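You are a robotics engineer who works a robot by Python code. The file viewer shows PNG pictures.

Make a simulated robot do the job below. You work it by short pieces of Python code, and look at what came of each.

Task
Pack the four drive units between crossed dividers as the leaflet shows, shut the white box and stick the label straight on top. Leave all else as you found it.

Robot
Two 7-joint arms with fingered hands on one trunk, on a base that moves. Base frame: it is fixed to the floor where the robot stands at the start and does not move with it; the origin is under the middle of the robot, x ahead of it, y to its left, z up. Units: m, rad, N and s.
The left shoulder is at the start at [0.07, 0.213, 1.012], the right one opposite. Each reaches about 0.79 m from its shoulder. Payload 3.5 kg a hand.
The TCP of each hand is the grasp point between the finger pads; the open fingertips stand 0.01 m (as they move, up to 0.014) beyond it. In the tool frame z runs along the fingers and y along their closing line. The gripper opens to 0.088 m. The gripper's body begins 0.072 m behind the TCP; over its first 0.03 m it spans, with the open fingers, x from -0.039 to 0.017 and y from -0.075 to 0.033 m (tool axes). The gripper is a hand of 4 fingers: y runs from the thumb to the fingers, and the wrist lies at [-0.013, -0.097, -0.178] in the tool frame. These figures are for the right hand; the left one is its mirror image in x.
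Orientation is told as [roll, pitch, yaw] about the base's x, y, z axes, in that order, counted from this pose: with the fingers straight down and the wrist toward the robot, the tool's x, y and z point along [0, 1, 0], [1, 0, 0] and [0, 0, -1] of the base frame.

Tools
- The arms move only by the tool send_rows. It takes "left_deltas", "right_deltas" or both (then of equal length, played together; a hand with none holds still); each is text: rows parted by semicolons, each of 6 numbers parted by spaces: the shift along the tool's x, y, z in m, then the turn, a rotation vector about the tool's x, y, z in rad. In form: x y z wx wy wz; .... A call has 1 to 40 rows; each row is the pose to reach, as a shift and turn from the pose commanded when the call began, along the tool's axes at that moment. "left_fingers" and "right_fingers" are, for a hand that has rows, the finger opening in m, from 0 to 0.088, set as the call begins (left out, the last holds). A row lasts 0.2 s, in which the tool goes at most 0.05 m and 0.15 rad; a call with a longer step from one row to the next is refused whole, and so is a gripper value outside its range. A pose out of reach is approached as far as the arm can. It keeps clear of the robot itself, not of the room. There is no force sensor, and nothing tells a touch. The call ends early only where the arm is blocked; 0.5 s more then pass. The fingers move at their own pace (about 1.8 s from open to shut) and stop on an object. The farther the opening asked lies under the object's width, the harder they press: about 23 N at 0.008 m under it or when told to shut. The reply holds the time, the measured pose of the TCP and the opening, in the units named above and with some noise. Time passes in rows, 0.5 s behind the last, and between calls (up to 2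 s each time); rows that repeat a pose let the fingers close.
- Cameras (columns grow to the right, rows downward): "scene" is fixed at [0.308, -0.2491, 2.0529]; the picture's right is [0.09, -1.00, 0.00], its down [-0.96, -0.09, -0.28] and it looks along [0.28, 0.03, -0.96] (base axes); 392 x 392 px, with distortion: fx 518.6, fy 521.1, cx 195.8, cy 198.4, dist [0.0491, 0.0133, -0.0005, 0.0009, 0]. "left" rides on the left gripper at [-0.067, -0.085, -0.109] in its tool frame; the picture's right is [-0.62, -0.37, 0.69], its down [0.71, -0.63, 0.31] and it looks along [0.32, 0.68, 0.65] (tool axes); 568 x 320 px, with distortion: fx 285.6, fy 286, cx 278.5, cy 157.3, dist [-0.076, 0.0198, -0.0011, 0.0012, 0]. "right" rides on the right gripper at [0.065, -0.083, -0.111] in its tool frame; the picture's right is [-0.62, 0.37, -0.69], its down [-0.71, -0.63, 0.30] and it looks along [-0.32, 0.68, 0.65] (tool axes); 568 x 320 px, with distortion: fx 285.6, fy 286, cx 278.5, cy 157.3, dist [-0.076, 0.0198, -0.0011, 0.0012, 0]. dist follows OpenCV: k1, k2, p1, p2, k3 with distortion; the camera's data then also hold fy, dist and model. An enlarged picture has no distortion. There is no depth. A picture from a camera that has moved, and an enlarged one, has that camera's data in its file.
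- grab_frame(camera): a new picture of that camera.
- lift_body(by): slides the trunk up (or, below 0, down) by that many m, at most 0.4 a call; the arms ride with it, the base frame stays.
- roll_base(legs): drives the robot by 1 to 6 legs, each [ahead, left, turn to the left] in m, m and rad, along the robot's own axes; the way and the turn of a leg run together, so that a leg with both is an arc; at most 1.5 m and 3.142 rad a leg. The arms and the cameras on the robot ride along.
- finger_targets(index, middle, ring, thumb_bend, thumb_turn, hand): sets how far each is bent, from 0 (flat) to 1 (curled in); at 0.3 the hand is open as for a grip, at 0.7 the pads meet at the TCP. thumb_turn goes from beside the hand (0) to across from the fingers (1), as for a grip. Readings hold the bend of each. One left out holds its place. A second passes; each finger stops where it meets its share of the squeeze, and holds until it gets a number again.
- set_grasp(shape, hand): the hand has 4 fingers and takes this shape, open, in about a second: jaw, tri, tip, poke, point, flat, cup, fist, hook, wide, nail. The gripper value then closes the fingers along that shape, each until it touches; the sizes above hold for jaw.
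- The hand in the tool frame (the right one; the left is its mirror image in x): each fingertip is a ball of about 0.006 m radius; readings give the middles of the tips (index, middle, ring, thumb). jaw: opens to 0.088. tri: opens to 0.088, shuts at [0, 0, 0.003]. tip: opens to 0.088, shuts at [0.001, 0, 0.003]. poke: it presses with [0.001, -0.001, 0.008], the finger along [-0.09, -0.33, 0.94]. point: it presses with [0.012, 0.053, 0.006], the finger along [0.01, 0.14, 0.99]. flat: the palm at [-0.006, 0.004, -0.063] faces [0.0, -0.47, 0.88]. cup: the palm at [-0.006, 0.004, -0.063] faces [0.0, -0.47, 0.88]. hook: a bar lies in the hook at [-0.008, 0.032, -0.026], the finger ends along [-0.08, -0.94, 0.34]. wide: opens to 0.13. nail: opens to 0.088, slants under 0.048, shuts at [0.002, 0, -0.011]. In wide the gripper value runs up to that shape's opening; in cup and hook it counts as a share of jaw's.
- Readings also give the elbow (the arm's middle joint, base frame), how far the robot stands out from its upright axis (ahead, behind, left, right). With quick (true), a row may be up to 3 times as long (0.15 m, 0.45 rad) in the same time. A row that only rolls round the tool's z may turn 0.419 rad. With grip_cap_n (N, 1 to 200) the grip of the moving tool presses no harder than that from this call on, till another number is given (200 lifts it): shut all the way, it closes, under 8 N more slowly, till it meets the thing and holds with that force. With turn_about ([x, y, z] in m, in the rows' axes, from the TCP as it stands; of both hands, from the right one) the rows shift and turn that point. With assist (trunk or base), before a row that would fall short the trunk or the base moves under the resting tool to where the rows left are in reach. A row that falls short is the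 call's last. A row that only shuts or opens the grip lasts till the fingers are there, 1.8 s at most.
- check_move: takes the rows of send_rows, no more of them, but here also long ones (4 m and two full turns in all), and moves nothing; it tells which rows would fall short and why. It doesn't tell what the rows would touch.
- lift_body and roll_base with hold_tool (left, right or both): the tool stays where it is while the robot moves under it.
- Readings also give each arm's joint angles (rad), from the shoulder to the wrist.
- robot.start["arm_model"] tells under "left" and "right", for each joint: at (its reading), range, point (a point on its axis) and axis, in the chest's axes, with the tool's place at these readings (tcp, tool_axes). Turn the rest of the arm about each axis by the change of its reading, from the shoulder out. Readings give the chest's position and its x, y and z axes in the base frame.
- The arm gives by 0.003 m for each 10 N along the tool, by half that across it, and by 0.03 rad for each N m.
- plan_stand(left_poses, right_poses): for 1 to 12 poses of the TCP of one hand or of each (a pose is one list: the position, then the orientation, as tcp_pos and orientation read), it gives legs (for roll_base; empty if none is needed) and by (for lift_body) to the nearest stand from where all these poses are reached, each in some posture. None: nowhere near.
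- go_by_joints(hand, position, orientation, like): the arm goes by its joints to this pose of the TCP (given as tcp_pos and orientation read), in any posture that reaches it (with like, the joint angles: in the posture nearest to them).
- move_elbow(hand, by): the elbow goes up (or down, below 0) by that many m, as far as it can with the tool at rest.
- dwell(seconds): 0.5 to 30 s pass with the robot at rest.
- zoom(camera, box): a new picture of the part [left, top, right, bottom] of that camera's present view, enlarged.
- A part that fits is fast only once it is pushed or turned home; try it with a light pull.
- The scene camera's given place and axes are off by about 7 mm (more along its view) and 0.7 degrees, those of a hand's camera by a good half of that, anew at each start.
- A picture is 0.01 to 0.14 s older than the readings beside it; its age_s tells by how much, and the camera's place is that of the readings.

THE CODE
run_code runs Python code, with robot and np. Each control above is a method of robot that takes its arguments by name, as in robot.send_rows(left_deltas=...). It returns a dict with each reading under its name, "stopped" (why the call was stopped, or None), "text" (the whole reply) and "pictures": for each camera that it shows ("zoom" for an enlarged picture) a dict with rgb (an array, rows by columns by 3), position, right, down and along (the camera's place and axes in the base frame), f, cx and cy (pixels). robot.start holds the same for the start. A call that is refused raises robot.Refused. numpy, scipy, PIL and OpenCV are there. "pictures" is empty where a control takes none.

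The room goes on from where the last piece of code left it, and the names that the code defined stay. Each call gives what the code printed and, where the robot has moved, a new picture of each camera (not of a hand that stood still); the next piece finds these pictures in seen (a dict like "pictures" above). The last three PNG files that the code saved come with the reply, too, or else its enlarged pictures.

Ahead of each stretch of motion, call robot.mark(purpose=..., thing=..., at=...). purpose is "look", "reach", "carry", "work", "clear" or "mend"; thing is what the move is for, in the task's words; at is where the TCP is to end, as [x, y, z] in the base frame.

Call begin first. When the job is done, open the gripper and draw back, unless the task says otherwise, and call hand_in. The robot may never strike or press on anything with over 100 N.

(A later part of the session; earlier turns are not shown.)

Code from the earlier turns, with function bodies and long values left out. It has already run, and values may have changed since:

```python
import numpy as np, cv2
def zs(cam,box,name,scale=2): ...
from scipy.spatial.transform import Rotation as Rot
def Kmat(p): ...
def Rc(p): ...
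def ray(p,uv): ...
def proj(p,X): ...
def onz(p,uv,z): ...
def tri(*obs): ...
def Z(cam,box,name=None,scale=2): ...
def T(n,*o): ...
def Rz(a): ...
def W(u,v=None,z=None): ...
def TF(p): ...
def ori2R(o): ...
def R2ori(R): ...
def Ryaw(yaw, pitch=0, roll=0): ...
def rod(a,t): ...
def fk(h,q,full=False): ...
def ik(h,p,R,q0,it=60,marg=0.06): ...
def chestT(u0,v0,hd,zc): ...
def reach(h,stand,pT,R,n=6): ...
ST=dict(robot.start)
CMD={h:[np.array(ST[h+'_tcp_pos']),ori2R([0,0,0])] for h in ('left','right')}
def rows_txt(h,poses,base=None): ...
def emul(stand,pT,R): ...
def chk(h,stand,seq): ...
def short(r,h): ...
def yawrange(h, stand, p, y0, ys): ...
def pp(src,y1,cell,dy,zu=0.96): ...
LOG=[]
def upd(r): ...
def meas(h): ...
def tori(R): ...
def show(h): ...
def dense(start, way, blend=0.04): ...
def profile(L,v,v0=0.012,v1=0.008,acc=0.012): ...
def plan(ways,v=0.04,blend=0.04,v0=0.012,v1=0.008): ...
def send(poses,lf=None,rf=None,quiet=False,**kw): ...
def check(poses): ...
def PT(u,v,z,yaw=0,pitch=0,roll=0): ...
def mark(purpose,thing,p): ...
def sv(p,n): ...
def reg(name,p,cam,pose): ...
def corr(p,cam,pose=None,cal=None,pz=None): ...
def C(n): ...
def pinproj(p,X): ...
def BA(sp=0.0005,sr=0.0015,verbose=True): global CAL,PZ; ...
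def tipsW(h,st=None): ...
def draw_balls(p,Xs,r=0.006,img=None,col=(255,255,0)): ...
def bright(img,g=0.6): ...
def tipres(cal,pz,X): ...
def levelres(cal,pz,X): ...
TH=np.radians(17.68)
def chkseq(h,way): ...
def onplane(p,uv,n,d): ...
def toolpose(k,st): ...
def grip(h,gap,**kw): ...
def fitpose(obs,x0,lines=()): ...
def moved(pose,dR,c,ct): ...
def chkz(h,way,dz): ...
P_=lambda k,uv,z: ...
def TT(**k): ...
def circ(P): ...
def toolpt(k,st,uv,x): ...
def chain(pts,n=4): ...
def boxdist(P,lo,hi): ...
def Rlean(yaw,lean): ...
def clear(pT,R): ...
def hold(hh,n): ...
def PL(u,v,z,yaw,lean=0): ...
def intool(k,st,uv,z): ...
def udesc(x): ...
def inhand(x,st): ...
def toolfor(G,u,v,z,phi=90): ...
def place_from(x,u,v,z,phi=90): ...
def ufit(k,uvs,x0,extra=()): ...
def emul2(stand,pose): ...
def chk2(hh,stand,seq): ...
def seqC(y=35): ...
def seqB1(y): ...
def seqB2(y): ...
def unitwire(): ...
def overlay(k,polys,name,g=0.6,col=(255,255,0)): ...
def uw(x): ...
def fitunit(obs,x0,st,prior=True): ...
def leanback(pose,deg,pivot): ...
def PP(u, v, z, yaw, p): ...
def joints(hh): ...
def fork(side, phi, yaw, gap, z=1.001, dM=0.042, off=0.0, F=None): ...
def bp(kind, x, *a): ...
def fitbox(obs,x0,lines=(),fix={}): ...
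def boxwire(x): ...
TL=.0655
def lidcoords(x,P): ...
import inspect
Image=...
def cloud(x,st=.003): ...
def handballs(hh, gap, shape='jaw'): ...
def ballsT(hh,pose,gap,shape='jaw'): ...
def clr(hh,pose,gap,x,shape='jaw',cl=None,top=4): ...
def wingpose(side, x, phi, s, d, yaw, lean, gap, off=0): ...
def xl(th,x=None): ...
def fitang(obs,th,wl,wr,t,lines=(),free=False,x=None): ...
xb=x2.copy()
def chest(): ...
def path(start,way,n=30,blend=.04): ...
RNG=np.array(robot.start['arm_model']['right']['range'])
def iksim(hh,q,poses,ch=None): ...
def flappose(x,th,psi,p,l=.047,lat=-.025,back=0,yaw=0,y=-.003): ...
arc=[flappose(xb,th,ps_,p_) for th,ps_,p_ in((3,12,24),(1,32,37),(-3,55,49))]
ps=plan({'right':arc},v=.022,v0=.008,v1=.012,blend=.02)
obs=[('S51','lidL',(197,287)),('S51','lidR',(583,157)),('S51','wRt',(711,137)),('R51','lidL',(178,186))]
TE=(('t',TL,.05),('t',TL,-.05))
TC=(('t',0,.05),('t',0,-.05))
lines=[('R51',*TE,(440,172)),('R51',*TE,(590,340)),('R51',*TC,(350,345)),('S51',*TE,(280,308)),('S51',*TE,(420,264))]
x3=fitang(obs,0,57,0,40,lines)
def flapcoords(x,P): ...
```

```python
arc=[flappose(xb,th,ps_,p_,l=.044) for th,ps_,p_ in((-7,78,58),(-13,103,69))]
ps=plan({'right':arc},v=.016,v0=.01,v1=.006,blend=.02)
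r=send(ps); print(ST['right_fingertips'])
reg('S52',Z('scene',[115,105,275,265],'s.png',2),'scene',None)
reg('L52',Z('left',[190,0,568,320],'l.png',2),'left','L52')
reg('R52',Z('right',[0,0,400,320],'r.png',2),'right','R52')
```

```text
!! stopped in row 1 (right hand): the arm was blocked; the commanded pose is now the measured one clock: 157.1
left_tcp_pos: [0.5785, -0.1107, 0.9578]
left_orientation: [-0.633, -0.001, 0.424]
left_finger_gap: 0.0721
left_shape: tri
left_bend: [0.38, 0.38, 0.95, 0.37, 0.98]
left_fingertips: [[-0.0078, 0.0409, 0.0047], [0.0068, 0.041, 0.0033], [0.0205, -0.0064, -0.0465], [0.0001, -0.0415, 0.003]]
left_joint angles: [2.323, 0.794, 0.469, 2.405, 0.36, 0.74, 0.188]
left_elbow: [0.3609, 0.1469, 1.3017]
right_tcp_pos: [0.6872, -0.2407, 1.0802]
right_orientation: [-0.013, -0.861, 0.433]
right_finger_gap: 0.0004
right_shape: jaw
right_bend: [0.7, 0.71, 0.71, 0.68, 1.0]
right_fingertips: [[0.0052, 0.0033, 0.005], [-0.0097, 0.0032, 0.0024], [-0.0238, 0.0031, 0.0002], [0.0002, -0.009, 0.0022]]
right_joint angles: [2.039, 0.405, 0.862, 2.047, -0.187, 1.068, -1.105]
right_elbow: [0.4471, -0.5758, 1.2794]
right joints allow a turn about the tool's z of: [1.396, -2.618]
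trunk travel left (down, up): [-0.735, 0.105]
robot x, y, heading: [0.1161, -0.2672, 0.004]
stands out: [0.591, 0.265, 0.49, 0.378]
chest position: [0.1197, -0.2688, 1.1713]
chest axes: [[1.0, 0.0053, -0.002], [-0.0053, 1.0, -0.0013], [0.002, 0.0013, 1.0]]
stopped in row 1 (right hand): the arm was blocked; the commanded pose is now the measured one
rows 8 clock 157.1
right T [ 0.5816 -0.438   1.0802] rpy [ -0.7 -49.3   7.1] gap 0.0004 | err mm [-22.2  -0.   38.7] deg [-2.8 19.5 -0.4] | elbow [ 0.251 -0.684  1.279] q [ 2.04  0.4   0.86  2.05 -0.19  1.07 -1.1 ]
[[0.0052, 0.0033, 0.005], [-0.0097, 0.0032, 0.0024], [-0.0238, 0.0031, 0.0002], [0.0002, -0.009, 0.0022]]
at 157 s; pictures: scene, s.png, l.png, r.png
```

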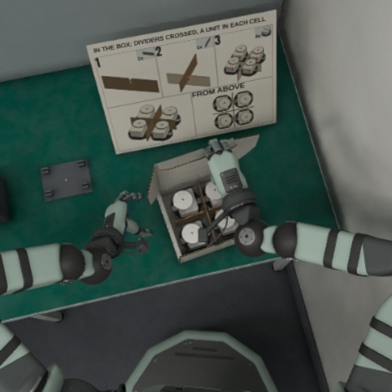

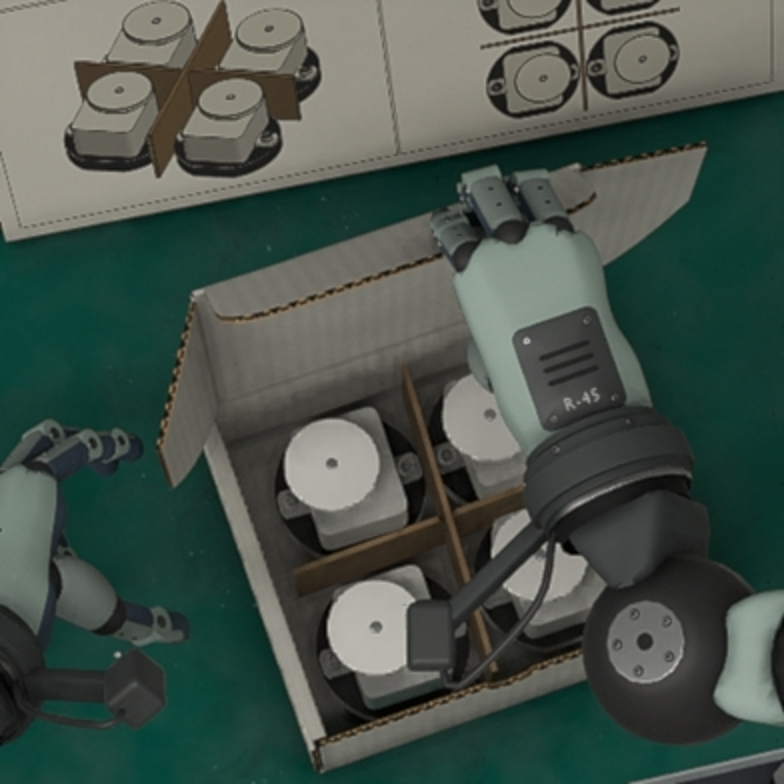

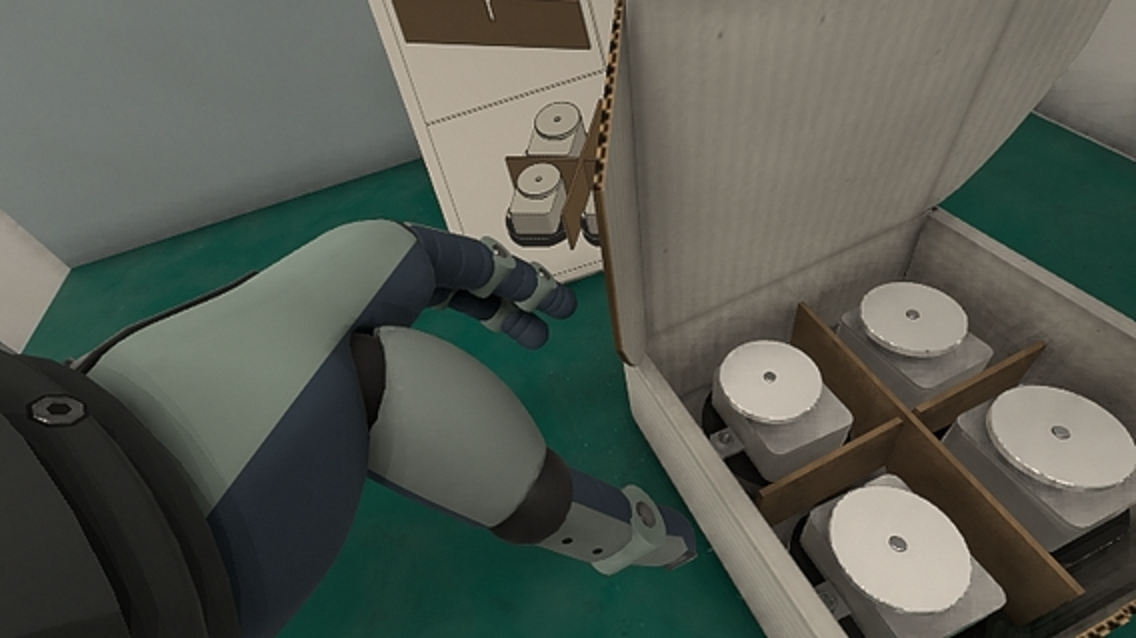

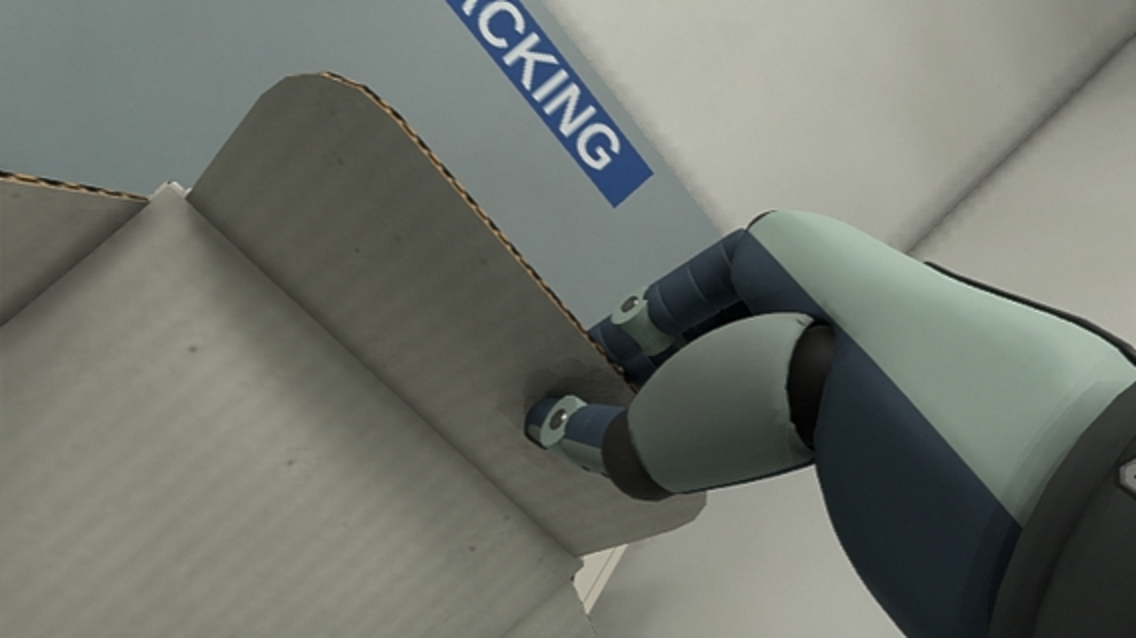

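```python
CMD['right']=list(meas('right'))
print(joints('right').round(3))
im=robot.grab_frame(camera='scene')['pictures']['scene']['rgb']; Image.fromarray(im).resize((980,980),Image.LANCZOS).save('s.png')
obs=[('S52','lidL',(193,292)),('S52','lidR',(579,164)),('S52','wRt',(707,143)),('S52','FLb',(322,772)),('S52','FLt',(317,743)),('S52','wLt',(159,446)),('S52','wLc',(175,487)),('L52','BRt',(938,205)),('L52','wLt',(597,186))]
lines=[('R52',*TE,(440,172)),('R52',*TE,(590,340)),('R52',*TC,(350,348))]
x3=fitang(obs,0,57,0,37,lines,free=True)
```

```text
[[ 0.054 -0.45   1.172]
 [ 0.034 -0.515  1.172]
 [ 0.092 -0.57   1.209]
 [ 0.251 -0.683  1.282]
 [ 0.357 -0.532  1.156]
 [ 0.383 -0.472  1.125]
 [ 0.438 -0.465  1.122]]
res [ 2. -1.  1. -2.  1. -0. -1.  1. -2.  6.  4.  2.  0. -2. -3. -2. -2.  0.  2. -2. -8.]
hinge 0.6118 -0.4118 yaw 6.7 | lid 2.1 wL 56.9 wR 0.5 tuck 31.9
at 157 s; pictures: s.png
```

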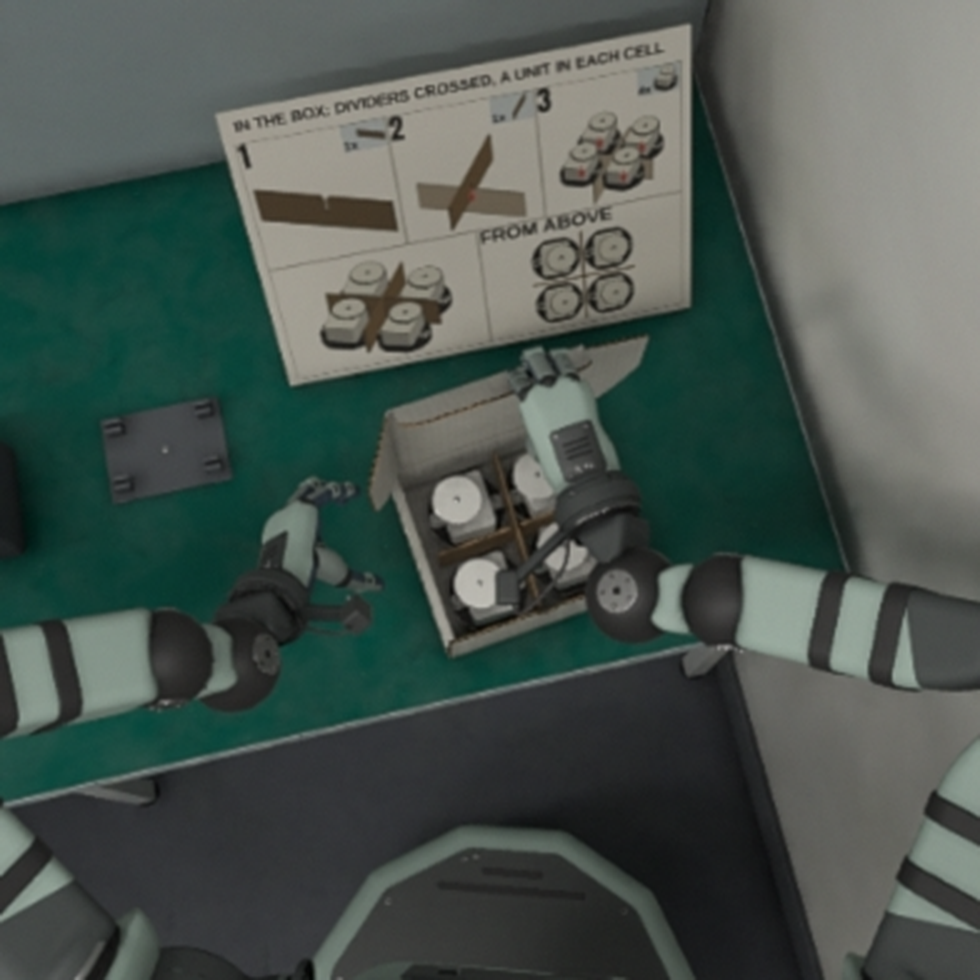

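```python
xb=np.array([.6105,-.412,6.7,1,57,0,35])
def swivel(hh,q,pose,ch,step=.06,n=60):
    c,Rch=ch; pt=Rch.T@(pose[0]-c); Rt=Rch.T@pose[1]; out=[]
    for sg in(1,-1):
        qq=np.array(q,float); pn=None
        for k in range(n):
            for it in range(3):
                pp,RR,pts_,ax=fk(hh,qq,True); J=np.vstack([np.cross(ax,pp-pts_).T,ax.T])
                qq=qq+np.linalg.pinv(J,1e-3)@np.r_[pt-pp,Rot.from_matrix(Rt@RR.T).as_rotvec()]
            if (qq<RNG[:,0]).any() or (qq>RNG[:,1]).any(): break
            out.append((qq.copy(),TF(c+pts_@Rch.T)))
            nn=np.linalg.svd(J)[2][-1]; nn=nn*(sg*np.sign(nn[1]) if pn is None else np.sign(nn@pn)); pn=nn; qq=qq+step*nn
    return out
arc=[flappose(xb,th,ps_,p_,l=.044) for th,ps_,p_ in((-7,78,58),(-13,103,69))]
unw=[flappose(xb,-5,75,58,l=.044),flappose(xb,1,50,46,l=.044)]
out=flappose(xb,1,50,40,back=.045)
xr=xb.copy(); yaw,lean=0,20
Rw0=wingpose(-1,xl(1),0,.084,.049,yaw,lean,.07,.008); Rw_up=(Rw0[0]+[0,0,.10],Rw0[1])
wr=[wingpose(-1,xl(th),ph,.084,d,yaw,lean,.07) for th,ph,d in((1,2,.049),(10,15,.049),(17,45,.047),(17,68,.046),(15,92,.045))]
low=[wingpose(-1,xl(th),93,.12,.035,yaw,lean,.07) for th in(5,25,45,57)]
Lwheel=PL(.474,-.368,.87,-5,-15)
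Lw=[wingpose(1,xl(10),ph,.11,.042,-10,30,.07) for ph in(55,93)]+[wingpose(1,xl(th),93,.12,.035,-10,30,.07) for th in(25,57)]
Lc=[PP(.475,-.385,.95,-15,20),PP(.455,-.385,.865,-15,15)]
def stand_eval(sd,verbose=False):
    ch1=chestT(*sd); ch0=chest(); res={}
    for hh,segs in(('right',[arc,unw,[out,Rw_up,Rw0],wr,low]),('left',[[Lwheel],Lw,Lc])):
        q=np.array(ST[hh+'_joint angles']); st=CMD[hh]
        for t in np.linspace(0,1,8):
            ch=(ch0[0]*(1-t)+ch1[0]*t,Rz(t*(np.radians(sd[2])+TH))); q=iksim(hh,q,[st],ch)[0][0]
        mg=[];ev=[];wv=[];qs=[]
        for sg in segs:
            o=iksim(hh,q,path(st,sg,10),ch1); q=o[-1][0]; st=sg[-1]; Q=np.array([a for a,_ in o])
            mg.append(np.minimum(Q-RNG[:,0],RNG[:,1]-Q).min()); ev.append(min(j[3:6,1].min() for _,j in o)); qs.append(q)
            if hh=='right': wv.append(min([j[3,1] for _,j in swivel(hh,q,st,ch1,.12,30)] or [9]))
            if verbose: print(hh,q.round(2),o[-1][1][3:5].round(2).tolist())
        res[hh]=(np.round(mg,2),np.round(ev,2),np.round(wv,2),chk2(hh,sd,[s for sg in segs for s in sg]))
    print(sd,'R',*res['right'],'| L',res['left'][0],res['left'][3])
for sd in[(-.03,-.17,-17,1.12),(-.03,-.17,-27,1.12),(-.03,-.17,-27,1.05),(-.07,-.17,-25,1.05),(0,-.12,-30,1.08),(-.05,-.2,-22,1.08),(-.05,-.12,-30,1.08)]: stand_eval(sd)
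```

```text
(-0.03, -0.17, -17, 1.12) R [ 0.5   0.5  -0.04  0.23  0.75] [-0.6  -0.6  -0.64 -0.64 -0.62] [-0.61 -0.64 -0.55 -0.62 -0.66] r6 the arm is stretched 0.006/0.035 | L [0.26 0.26 0.2 ] r1 uld meet the other arm 0.073/0.157
(-0.03, -0.17, -27, 1.12) R [   0.61    0.61 -109.29  -99.13  -97.51] [-0.58 -0.58 -0.59 -0.77 -0.61] [-0.58 -0.62  9.    9.    9.  ] r6 the arm is stretched 0.027/0.14 | L [0.38 0.31 0.22] r6 uld meet the other arm 0.043/0.332
(-0.03, -0.17, -27, 1.05) R [  0.69   0.69 -40.57 -61.63 -47.79] [-0.58 -0.59 -0.69 -0.79 -0.68] [-0.59 -0.61  9.    9.    9.  ] r6 the arm is stretched 0.036/0.192 | L [0.39 0.28 0.22] r6 uld meet the other arm 0.02/0.157
(-0.07, -0.17, -25, 1.05) R [   0.63    0.63 -131.22 -190.03 -185.64] [-0.57 -0.57 -0.59 -0.88 -0.66] [-0.57 -0.59  9.    9.    9.  ] r6 the arm is stretched 0.055/0.314 | L [0.47 0.44 0.22] r7 uld meet the other arm 0.076/0.087
(0, -0.12, -30, 1.08) R [  0.68   0.68 -26.49 -98.9  -42.1 ] [-0.56 -0.56 -0.62 -0.74 -0.88] [-0.57 -0.58  9.    9.    9.  ] r6 the arm is stretched 0.034/0.175 | L [0.34 0.31 0.17] r1 uld meet the other arm 0.036/0.087
(-0.05, -0.2, -22, 1.08) R [  0.68   0.68 -20.31 -35.87 -35.1 ] [-0.6  -0.61 -0.63 -0.66 -0.62] [-0.61 -0.63  9.    9.    9.  ] r6 the arm is stretched 0.027/0.14 | L [0.47 0.34 0.22] r6 uld meet the other arm 0.042/0.332
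(-0.05, -0.12, -30, 1.08) R [   0.59    0.59  -74.89 -129.21 -106.57] [-0.53 -0.53 -0.75 -0.66 -0.61] [-0.53 -0.55  9.    9.    9.  ] r6 the arm is stretched 0.064/0.367 | L [0.41 0.41 0.22] r6 uld meet the other arm 0.042/0.314
at 157 s; pictures: scene
```

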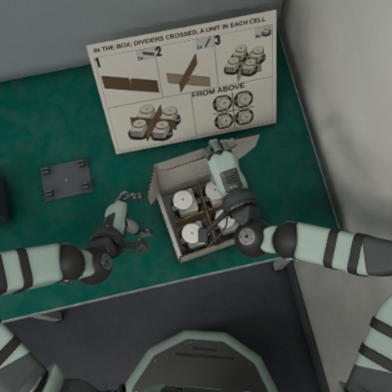

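```python
for sd in[(.0,-.17,-17,1.12),(.0,-.17,-17,1.07),(.02,-.16,-17,1.09),(0,-.18,-12,1.09),(-.02,-.18,-10,1.09),(.02,-.19,-17,1.09)]: stand_eval(sd)
stand_eval((.0,-.17,-15,1.10),True)
print(TF(np.r_[ST['robot x, y, heading'][:2],0]))
```

```text
(0.0, -0.17, -17, 1.12) R [0.41 0.41 0.56 0.72 0.79] [-0.61 -0.62 -0.64 -0.64 -0.65] [-0.62 -0.65 -0.56 -0.64 -0.67] ok | L [0.23 0.23 0.12] r1 uld meet the other arm 0.078/0.157
(0.0, -0.17, -17, 1.07) R [0.58 0.58 0.48 0.64 0.76] [-0.62 -0.62 -0.64 -0.64 -0.65] [-0.63 -0.65 -0.56 -0.64 -0.67] ok | L [0.25 0.25 0.14] r1 uld meet the other arm 0.082/0.175
(0.02, -0.16, -17, 1.09) R [0.47 0.47 0.49 0.78 0.69] [-0.62 -0.62 -0.64 -0.64 -0.65] [-0.63 -0.65 -0.57 -0.64 -0.67] ok | L [0.22 0.22 0.06] r1 uld meet the other arm 0.09/0.175
(0, -0.18, -12, 1.09) R [0.45 0.45 0.48 0.76 0.67] [-0.63 -0.64 -0.64 -0.64 -0.67] [-0.64 -0.66 -0.59 -0.66 -0.68] ok | L [0.22 0.22 0.1 ] r1 uld meet the other arm 0.108/0.209
(-0.02, -0.18, -10, 1.09) R [0.48 0.48 0.5  0.79 0.69] [-0.63 -0.63 -0.64 -0.64 -0.66] [-0.64 -0.66 -0.58 -0.65 -0.68] ok | L [0.22 0.22 0.13] r1 uld meet the other arm 0.12/0.227
(0.02, -0.19, -17, 1.09) R [0.43 0.43 0.49 0.8  0.7 ] [-0.64 -0.64 -0.64 -0.65 -0.68] [-0.65 -0.67 -0.6  -0.67 -0.69] ok | L [0.26 0.24 0.11] r1 uld meet the other arm 0.065/0.14
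right [ 1.82  0.61  0.69  1.7  -1.01  0.68 -1.64] [[0.21, -0.6, 1.14], [0.36, -0.52, 1.0]]
right [ 2.27  0.73  0.77  1.93 -0.03  0.58 -1.03] [[0.15, -0.62, 1.23], [0.33, -0.51, 1.16]]
right [ 1.93  0.46  0.76  0.81  0.34 -0.79 -0.84] [[0.24, -0.57, 1.18], [0.45, -0.62, 1.15]]
right [ 2.15  0.75  0.75  1.48  0.41 -0.44 -0.84] [[0.16, -0.63, 1.21], [0.37, -0.6, 1.15]]
right [ 2.2   0.92  0.69  1.71  0.41 -0.31 -0.9 ] [[0.12, -0.65, 1.2], [0.32, -0.62, 1.12]]
left [ 2.16 -0.18  0.85  1.71  0.79  0.21  0.57] [[0.34, -0.12, 1.24], [0.35, -0.29, 1.1]]
left [2.26 0.08 0.88 2.11 0.7  0.49 0.74] [[0.35, -0.04, 1.27], [0.33, -0.21, 1.12]]
left [ 1.93 -0.29  1.1   1.62  1.3   0.53  0.39] [[0.35, -0.15, 1.19], [0.29, -0.34, 1.08]]
(0.0, -0.17, -15, 1.1) R [0.45 0.45 0.53 0.78 0.73] [-0.62 -0.62 -0.64 -0.64 -0.65] [-0.63 -0.65 -0.57 -0.64 -0.67] ok | L [0.22 0.22 0.11] r1 uld meet the other arm 0.095/0.175
[ 0.0295 -0.2898  0.    ]
at 157 s; pictures: scene
```

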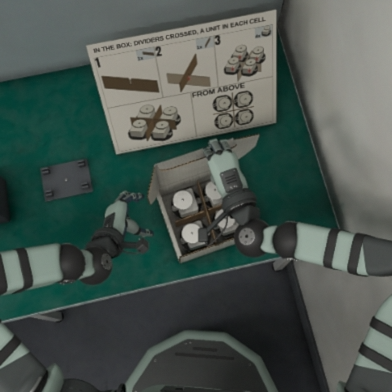

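```python
Lwheel=PL(.474,-.368,.87,-30,-10)
Lw=[wingpose(1,xl(10),ph,.11,.042,-25,30,.07) for ph in(55,93)]+[wingpose(1,xl(th),93,.12,.03,-25,30,.07) for th in(25,57)]
Lc=[Lw[-1]]
for sd in[(.0,-.17,-17.4,1.172),(.0,-.17,-17.4,1.12)]: stand_eval(sd,True)
```

```text
right [ 1.65  0.43  0.59  1.5  -1.2   0.69 -1.62] [[0.23, -0.58, 1.17], [0.36, -0.52, 1.0]]
right [ 2.12  0.59  0.63  1.87 -0.33  0.66 -1.14] [[0.17, -0.6, 1.28], [0.33, -0.52, 1.15]]
right [ 1.77  0.37  0.68  0.73  0.1  -0.76 -0.73] [[0.24, -0.56, 1.21], [0.45, -0.62, 1.15]]
right [ 2.01  0.63  0.61  1.43  0.14 -0.38 -0.77] [[0.18, -0.61, 1.26], [0.37, -0.61, 1.15]]
right [ 2.04  0.77  0.54  1.63  0.11 -0.25 -0.87] [[0.14, -0.64, 1.25], [0.32, -0.62, 1.12]]
left [ 2.   -0.08  0.67  1.7   0.43  0.32  0.01] [[0.38, -0.11, 1.27], [0.4, -0.26, 1.11]]
left [2.06 0.26 0.66 2.08 0.24 0.58 0.11] [[0.4, -0.01, 1.29], [0.39, -0.16, 1.12]]
left [2.06 0.26 0.66 2.08 0.24 0.58 0.11] [[0.4, -0.01, 1.29], [0.39, -0.16, 1.12]]
(0.0, -0.17, -17.4, 1.172) R [0.27 0.27 0.55 0.69 0.86] [-0.61 -0.61 -0.64 -0.64 -0.64] [-0.61 -0.65 -0.56 -0.64 -0.67] ok | L [0.32 0.32 0.44] r1 uld meet the other arm 0.039/0.14
right [ 1.77  0.51  0.67  1.62 -1.05  0.68 -1.62] [[0.22, -0.59, 1.15], [0.36, -0.52, 1.0]]
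right [ 2.2   0.66  0.75  1.89 -0.11  0.6  -1.05] [[0.15, -0.61, 1.25], [0.33, -0.52, 1.16]]
right [ 1.86  0.38  0.75  0.73  0.27 -0.81 -0.8 ] [[0.24, -0.56, 1.18], [0.45, -0.62, 1.15]]
right [ 2.08  0.68  0.74  1.44  0.33 -0.43 -0.82] [[0.16, -0.62, 1.22], [0.37, -0.61, 1.15]]
right [ 2.12  0.84  0.67  1.67  0.31 -0.3  -0.89] [[0.12, -0.65, 1.21], [0.32, -0.62, 1.12]]
left [ 2.14 -0.05  0.72  1.76  0.47  0.23  0.04] [[0.37, -0.1, 1.26], [0.39, -0.26, 1.11]]
left [2.22 0.29 0.72 2.13 0.34 0.47 0.2 ] [[0.38, 0.01, 1.28], [0.38, -0.16, 1.12]]
left [2.22 0.29 0.72 2.13 0.34 0.47 0.2 ] [[0.38, 0.01, 1.28], [0.38, -0.16, 1.12]]
(0.0, -0.17, -17.4, 1.12) R [0.41 0.41 0.57 0.7  0.8 ] [-0.61 -0.62 -0.64 -0.64 -0.65] [-0.62 -0.65 -0.56 -0.64 -0.67] ok | L [0.35 0.35 0.38] r1 uld meet the other arm 0.057/0.209
at 157 s; pictures: scene
```

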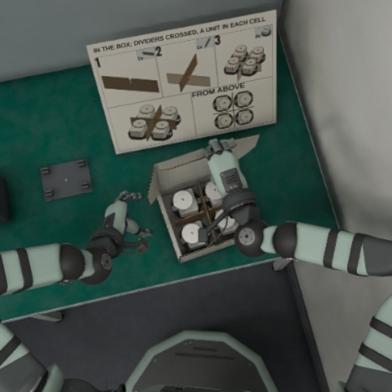

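```python
cx,cy,chd=ST['robot x, y, heading']; d=Rz(-chd)@(W(0.0,-.17,0)-np.array([cx,cy,0])); print(d)
mark('mend','white box: step away from the wall so the right elbow has room, tuck flap still pinched',CMD['right'][0])
r=upd(robot.roll_base(legs=[[float(d[0]),float(d[1]),0.0]],hold_tool='both')); LOG.append(r['text']); print(r['stopped'],ST['clock'],TF(np.r_[ST['robot x, y, heading'][:2],0]),ST['robot x, y, heading'][2],ST['chest position'])
for hh in('left','right'): show(hh); print(joints(hh)[3:6].round(3))
reg('S53',Z('scene',[115,105,275,265],'s.png',2),'scene',None)
reg('L53',Z('left',[190,0,568,320],'l.png',2),'left','L53')
reg('R53',Z('right',[0,0,400,320],'r.png',2),'right','R53')
```

```text
[-0.064   0.1055  0.    ]
None 160.5 [ 0.0014 -0.172   0.    ] 0.008 [0.0553, -0.1646, 1.1728]
left T [ 0.5167 -0.2808  0.9581] rpy [-36.2  -0.1   6.7] gap 0.0721 | err mm [-3.   1.4  2.3] deg [-0.1 -0.1 -0.1] | elbow [0.39  0.005 1.317] q [2.17 0.31 0.71 2.1  0.56 0.65 0.64]
[[ 0.39   0.006  1.317]
 [ 0.396 -0.157  1.164]
 [ 0.405 -0.175  1.095]]
right T [ 0.5797 -0.4384  1.0808] rpy [ -0.6 -49.3   7.1] gap 0.0003 | err mm [-1.9 -0.3  0.6] deg [0.1 0.  0.1] | elbow [ 0.18  -0.611  1.281] q [ 2.09  0.61  0.64  1.89 -0.42  0.7  -1.23]
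[[ 0.179 -0.611  1.278]
 [ 0.335 -0.522  1.145]
 [ 0.384 -0.472  1.125]]
at 160 s; pictures: scene, s.png, l.png, r.png
```

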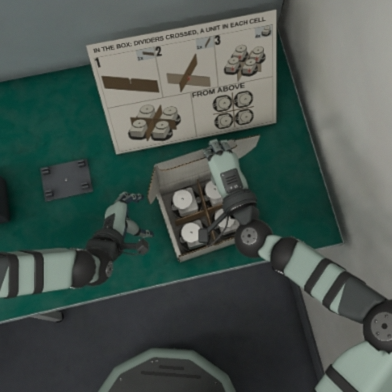

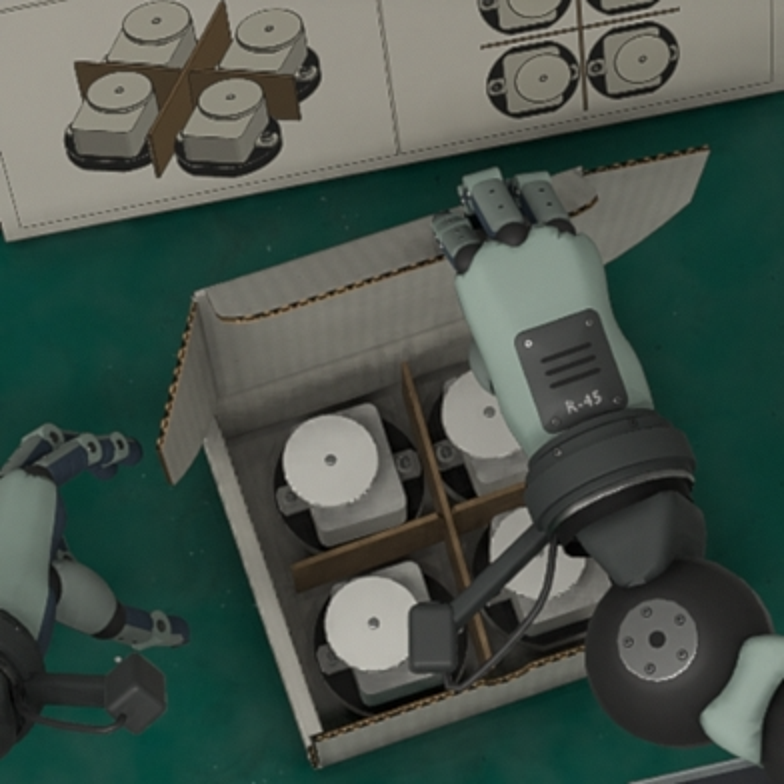

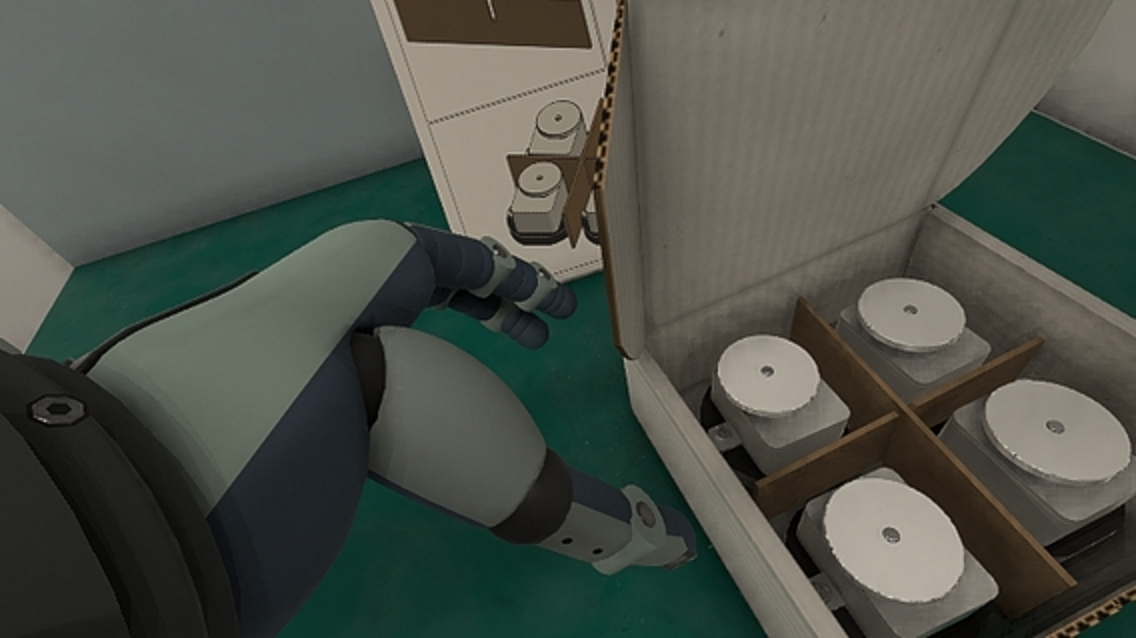

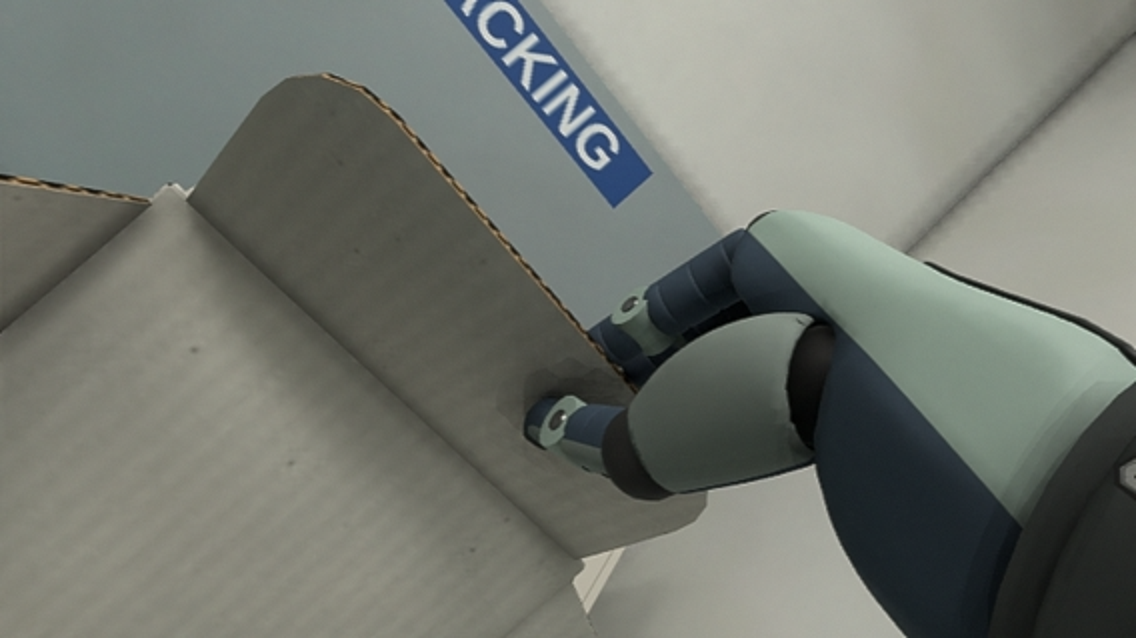

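```python
CMD['right']=list(meas('right')); CMD['left'][0]=CMD['left'][0]+W(-.0021,.0017,0)
obs=[('S53','lidL',(194,294)),('S53','lidR',(581,168)),('S53','wRt',(710,147)),('S53','FLb',(319,768)),('S53','FLt',(314,739)),('S53','wLt',(159,446)),('S53','wLc',(175,485)),('L53','BRt',(938,203)),('L53','wLt',(597,183))]
lines=[('R53',*TE,(440,172)),('R53',*TE,(590,340)),('R53',*TC,(350,350))]
x3=fitang(obs,2,57,0,35,lines,free=True)
print(flapcoords(x3,TF(tipsW('right'))))
xb[:3]=x3[:3]
arc=[flappose(xb,th,ps_,p_,l=.044,lat=-.0255) for th,ps_,p_ in((-2,56,51),(-7,78,58),(-13,102,68))]
ps=plan({'right':arc},v=.016,v0=.008,v1=.006,blend=.02); print(check(ps),TF(arc[0][0]))
```

```text
res [ 2. -1.  1. -2. -0.  0. -1.  1. -2.  5.  4.  3. -1. -2. -1. -5. -1. -0.  2. -2. -7.]
hinge 0.6138 -0.4118 yaw 6.4 | lid 3.3 wL 56.8 wR 1.0 tuck 30.7
[[ 0.0436 -0.0174 -0.0039]
 [ 0.0461 -0.0323 -0.0032]
 [ 0.0482 -0.0464 -0.0027]
 [ 0.043  -0.0225  0.0087]]
['ok'] [ 0.5865 -0.4385  1.072 ]
at 160 s; pictures: scene
```

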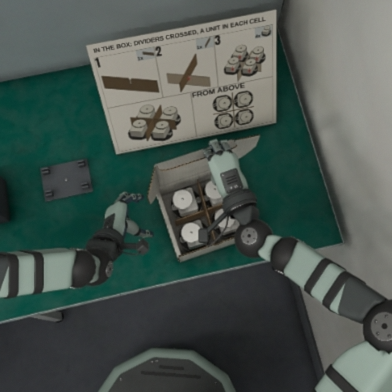

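```python
mark('work','white box: crease the tuck flap',arc[-1][0])
r=send(ps); print(ST['right_fingertips']); print(joints('right')[3:6].round(3))
reg('S54',Z('scene',[115,105,275,265],'s.png',2),'scene',None)
reg('L54',Z('left',[190,0,568,320],'l.png',2),'left','L54')
reg('R54',Z('right',[0,0,400,320],'r.png',2),'right','R54')
```

```text
rows 8 clock 162.5
right T [ 0.6106 -0.4357  1.0469] rpy [  0.1 -68.7   6.4] gap 0.0002 | err mm [1.6 0.3 4.6] deg [ 0.1 -0.7  0.1] | elbow [ 0.237 -0.584  1.181] q [ 1.68  0.43  0.58  1.52 -1.19  0.71 -1.62]
[[0.0052, 0.0033, 0.005], [-0.0091, 0.0037, 0.0002], [-0.023, 0.0017, -0.0002], [0.0008, -0.0088, 0.0017]]
[[ 0.236 -0.58   1.179]
 [ 0.364 -0.522  1.006]
 [ 0.41  -0.47   1.023]]
at 162 s; pictures: scene, right, s.png, l.png, r.png
```

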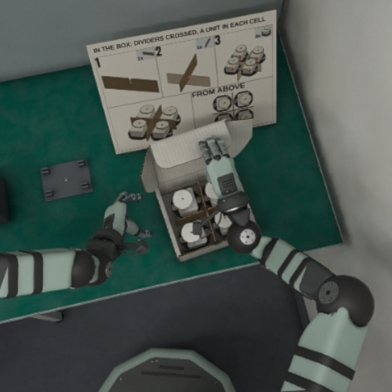

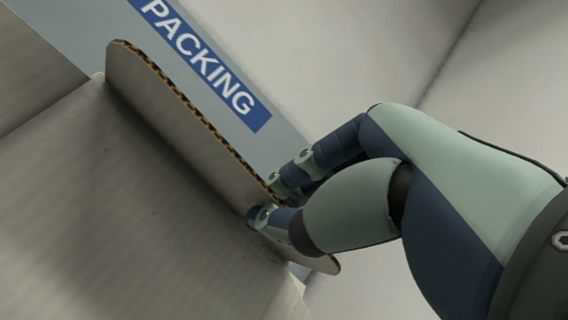

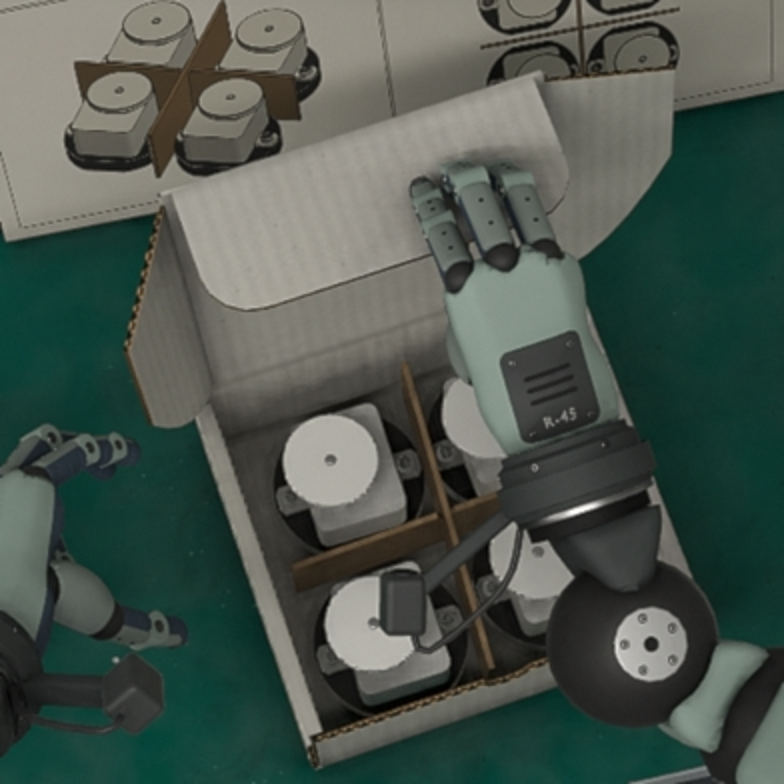

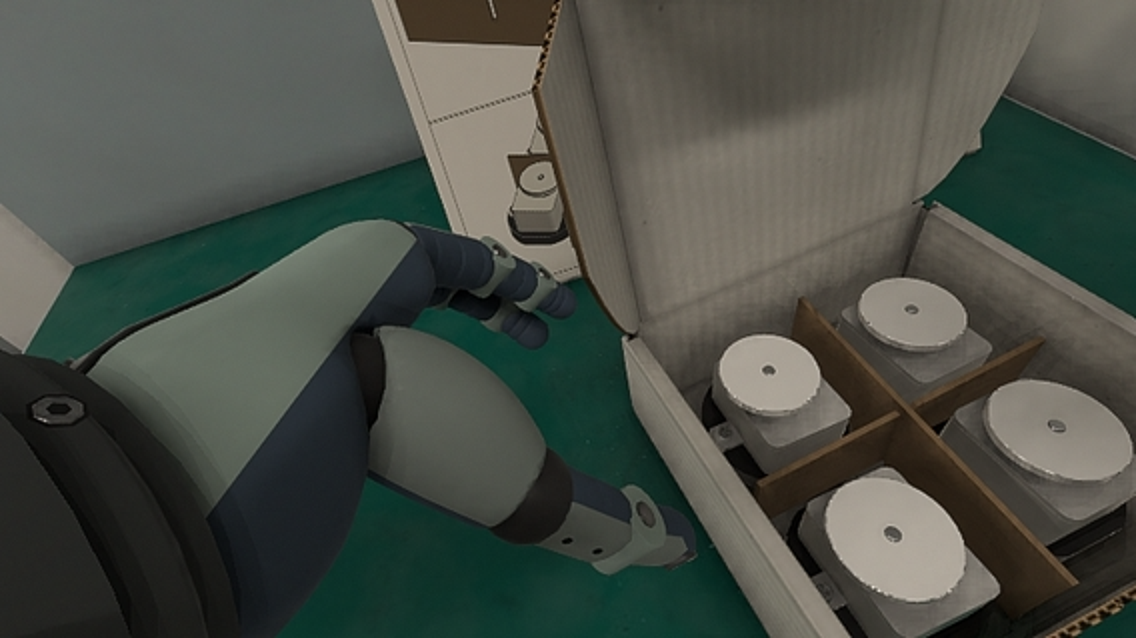

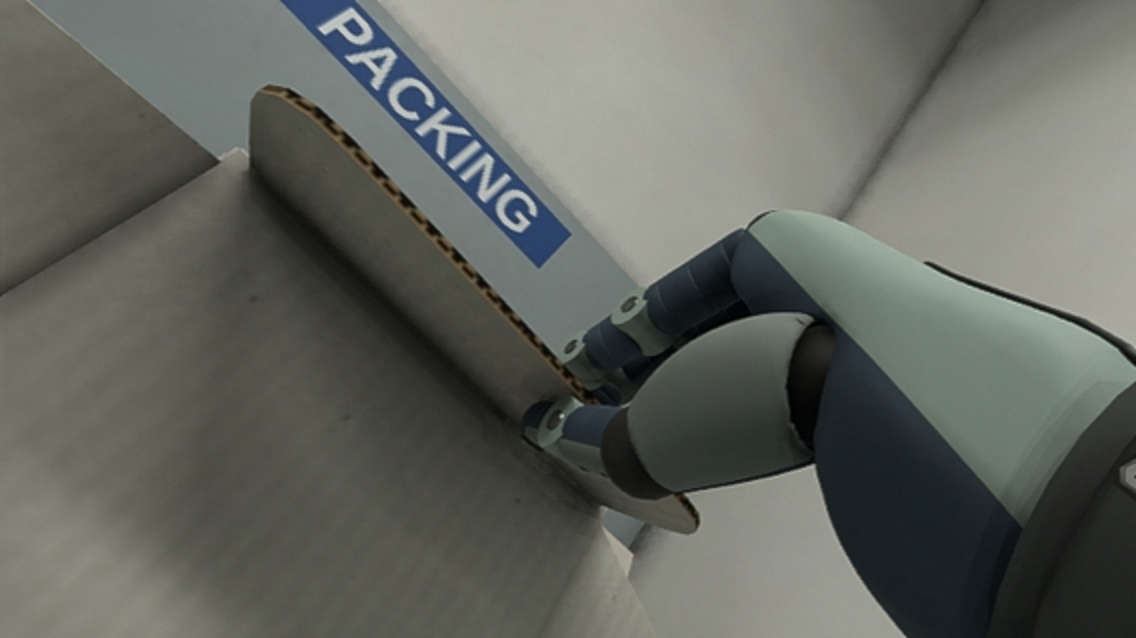

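```python
obs=[('S54','lidL',(161,194)),('S54','lidR',(543,73)),('S54','wRt',(675,69)),('S54','wLt',(127,348)),('L54','wLt',(535,88)),('R54','lidL',(232,152))]
lines=[('R54',*TE,(400,198)),('R54',*TE,(540,348)),('S54',*TE,(270,307)),('S54',*TE,(420,258))]
x3=fitang(obs,-13,57,0,95,lines)
print(flapcoords(x3,TF(tipsW('right'))))
overlay('R54',boxwire(x3)[2:],'r.png',.9);overlay('S54',boxwire(x3),'s.png',.9)
```

```text
res [ 2.  0.  1. -3.  2. -1.  3.  4. -2.  9. -4.  0. -0. -0.  1.  2.]
hinge 0.6252 -0.4110 yaw 6.4 | lid -9.0 wL 56.4 wR 2.2 tuck 93.3
[[ 0.0385 -0.0178 -0.0044]
 [ 0.043  -0.0321 -0.0061]
 [ 0.0439 -0.046  -0.0043]
 [ 0.045  -0.0222  0.0064]]
at 162 s; pictures: r.png, s.png
```

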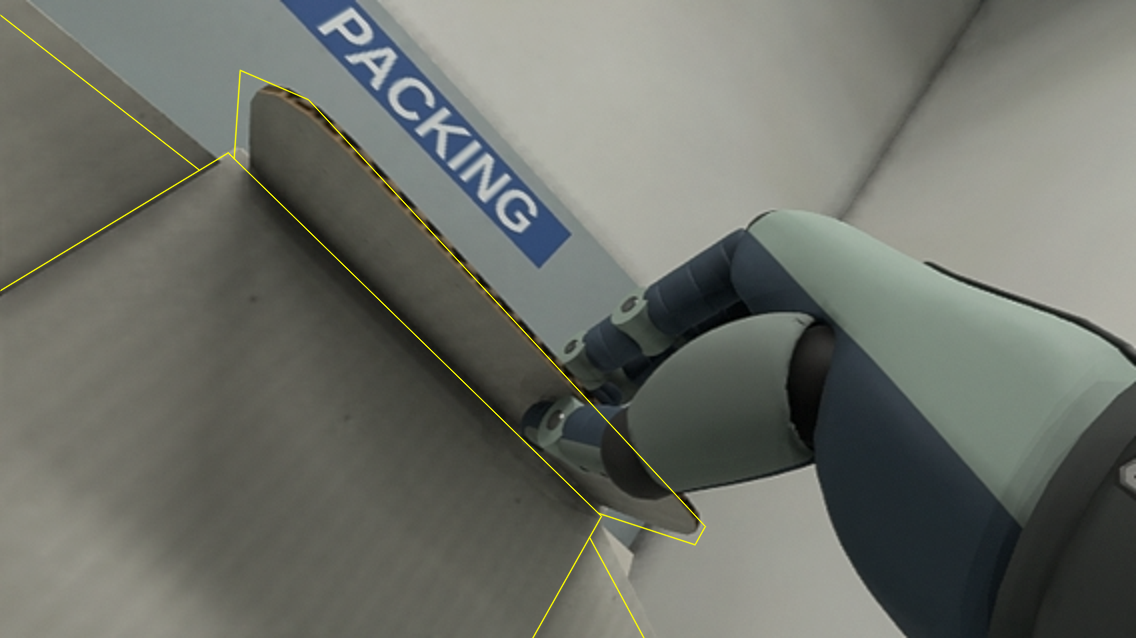

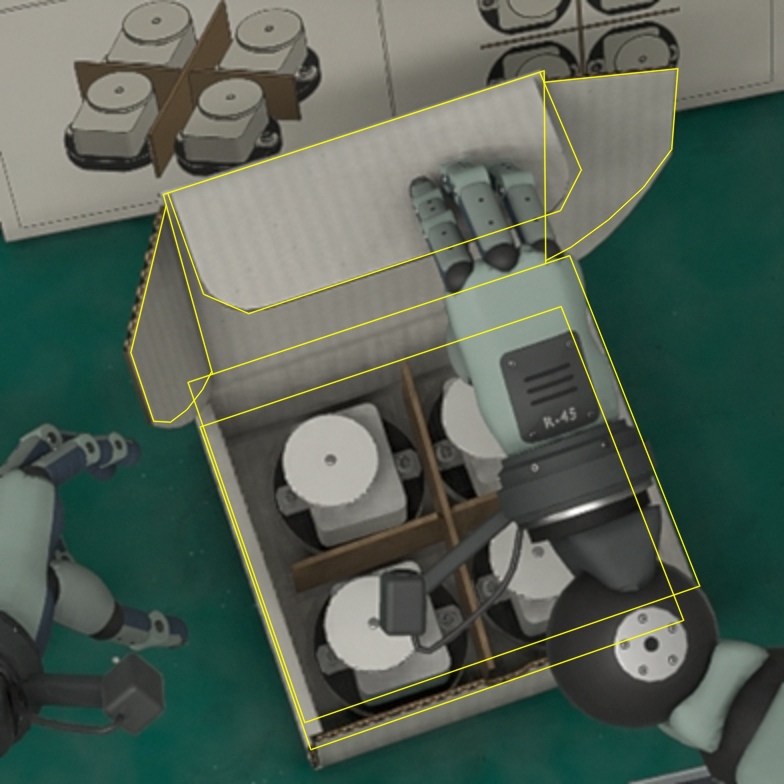

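```python
src=inspect.getsource(fitbox).replace("(x[i]-v_)/.01 for","(x[i]-v_)/(1e-4 if i<2 else .01) for"); exec(src)
x3=fitang(obs,-13,57,0,95,lines)
whL=P_('S53',(373,623),.8645); print(whL)
xb[3:]=(1,57,0,42)
Rw0=wingpose(-1,xl(0),0,.084,.049,0,20,.07,.009)
Rw_up=(Rw0[0]+W(-.02,-.008,.12),Rw0[1])
Rway=[flappose(xb,-4,70,56,l=.046),flappose(xb,1,44,38,l=.046,back=.045),(W(.57,-.515,1.115),Rlean(7,10)),Rw_up,Rw0]
Lwheel=PL(whL[0],whL[1]+.002,.8735-.0045,-25,-8)
Lway=[PL(.485,-.27,.955,0,-30),PL(.468,-.315,.94,-15,-20),PL(whL[0]-.002,whL[1]+.006,.905,-25,-8),Lwheel]
ps=plan({'right':Rway,'left':Lway},v=.034,v0=.012,v1=.006,blend=.04); print(len(ps['left']),check(ps))
cl=cloud(xb)
for i,(a,b) in enumerate(zip(ps['left'],ps['right'])):
    g=max(0,.072-.0098*(i+1)); gr=min(.07,.0098*(i+1))
    A,ra,_=ballsT('left',a,g,'tri');B,rb,_=ballsT('right',b,gr)
    print(i,clr('left',a,g,xb,'tri',cl,1),clr('right',b,gr,xb,'jaw',cl,2),(np.linalg.norm(A[:,None]-B,axis=2)-ra[:,None]-rb).min().round(3))
o=iksim('right',ST['right_joint angles'],ps['right']); print(np.min([j[3:6,1] for _,j in o],0),o[-1][0].round(2))
```

```text
res [  1.   2.  -0.  -0.   0.  -0.   4.   6.  -2.   5. -12.   4.  -0.  -1.   1.   2.]
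hinge 0.6138 -0.4118 yaw 6.4 | lid -12.9 wL 56.7 wR -0.6 tuck 95.2
[ 0.4793 -0.3745  0.8645]
19 ['ok', 'ok']
0 [(11, 'index', 'wL')] [(-6, 'index', 't'), (-4, 'middle', 't')] 0.093
1 [(12, 'index', 'wL')] [(1, 'index', 't'), (3, 'middle', 't')] 0.087
2 [(22, 'index', 'wL')] [(9, 'ring', 't'), (10, 'index', 't')] 0.081
3 [(30, 'index', 'wL')] [(17, 'index', 't'), (17, 'middle', 't')] 0.079
4 [(31, 'index', 'wL')] [(21, 'thumb', 't'), (27, 'index', 't')] 0.083
5 [(30, 'index', 'wL')] [(31, 'thumb', 't'), (36, 'index', 't')] 0.096
6 [(32, 'middle', 'wL')] [(39, 'thumb', 't'), (40, 'middle', 't')] 0.113
7 [(31, 'middle', 'wL')] [(39, 'middle', 't'), (40, 'index', 't')] 0.133
8 [(31, 'middle', 'wL')] [(37, 'middle', 't'), (38, 'index', 't')] 0.153
9 [(31, 'ring', 'wL')] [(36, 'index', 't'), (37, 'middle', 't')] 0.174
10 [(28, 'ring', 'wL')] [(35, 'index', 't'), (36, 'middle', 't')] 0.195
11 [(26, 'ring', 'wL')] [(33, 'index', 't'), (38, 'middle', 't')] 0.206
12 [(29, 'palm', 'wL')] [(41, 'index', 't'), (51, 'middle', 't')] 0.21
13 [(35, 'ring', 'wL')] [(38, 'middle', 'wR'), (39, 'index', 'wR')] 0.204
14 [(35, 'middle', 'box')] [(9, 'middle', 'wR'), (10, 'index', 'wR')] 0.188
15 [(33, 'middle', 'box')] [(4, 'index', 'wR'), (5, 'middle', 'wR')] 0.178
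16 [(29, 'thumb', 'box')] [(6, 'index', 'wR'), (8, 'middle', 'wR')] 0.174
17 [(25, 'thumb', 'box')] [(0, 'index', 'wR'), (5, 'palm', 'wR')] 0.171
18 [(24, 'thumb', 'box')] [(-1, 'index', 'wR'), (0, 'palm', 'wR')] 0.171
[-0.6098 -0.6229 -0.6434] [ 1.76  0.37  0.72  0.72  0.16 -0.75 -0.77]
at 162 s; pictures: scene
```

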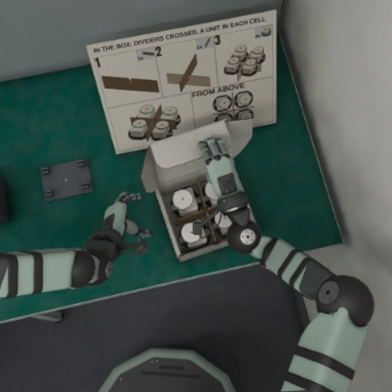

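```python
Rw0=wingpose(-1,xl(0),0,.088,.049,0,30,.07,.009)
Rw_up=(Rw0[0]+W(-.012,-.006,.11),Rlean(6.4,25))
Rway=[flappose(xb,-4,70,56,l=.046),flappose(xb,1,44,38,l=.046,back=.04),(W(.57,-.505,1.11),Rlean(7,12)),Rw_up,Rw0]
ps=plan({'right':Rway,'left':Lway},v=.032,v0=.012,v1=.006,blend=.04); print(len(ps['left']),check(ps))
print([clr('right',b,min(.07,.0098*(i+1)),xb,'jaw',cl,1)[0] for i,b in enumerate(ps['right'])])
o=iksim('right',ST['right_joint angles'],ps['right']); print(np.min([j[3:6,1] for _,j in o],0),o[-1][0].round(2))
```

```text
20 ['ok', 'ok']
[(-6, 'index', 't'), (1, 'index', 't'), (9, 'ring', 't'), (16, 'ring', 't'), (21, 'thumb', 't'), (28, 'thumb', 't'), (36, 'thumb', 't'), (38, 'index', 't'), (36, 'middle', 't'), (34, 'middle', 't'), (32, 'middle', 't'), (31, 'index', 't'), (29, 'index', 't'), (38, 'index', 't'), (33, 'middle', 'wR'), (10, 'middle', 'wR'), (7, 'index', 'wR'), (8, 'index', 'wR'), (6, 'index', 'wR'), (5, 'index', 'wR')]
[-0.6091 -0.641  -0.6653] [ 1.62  0.34  0.82  0.45  0.09 -0.98 -0.7 ]
at 162 s; pictures: scene
```

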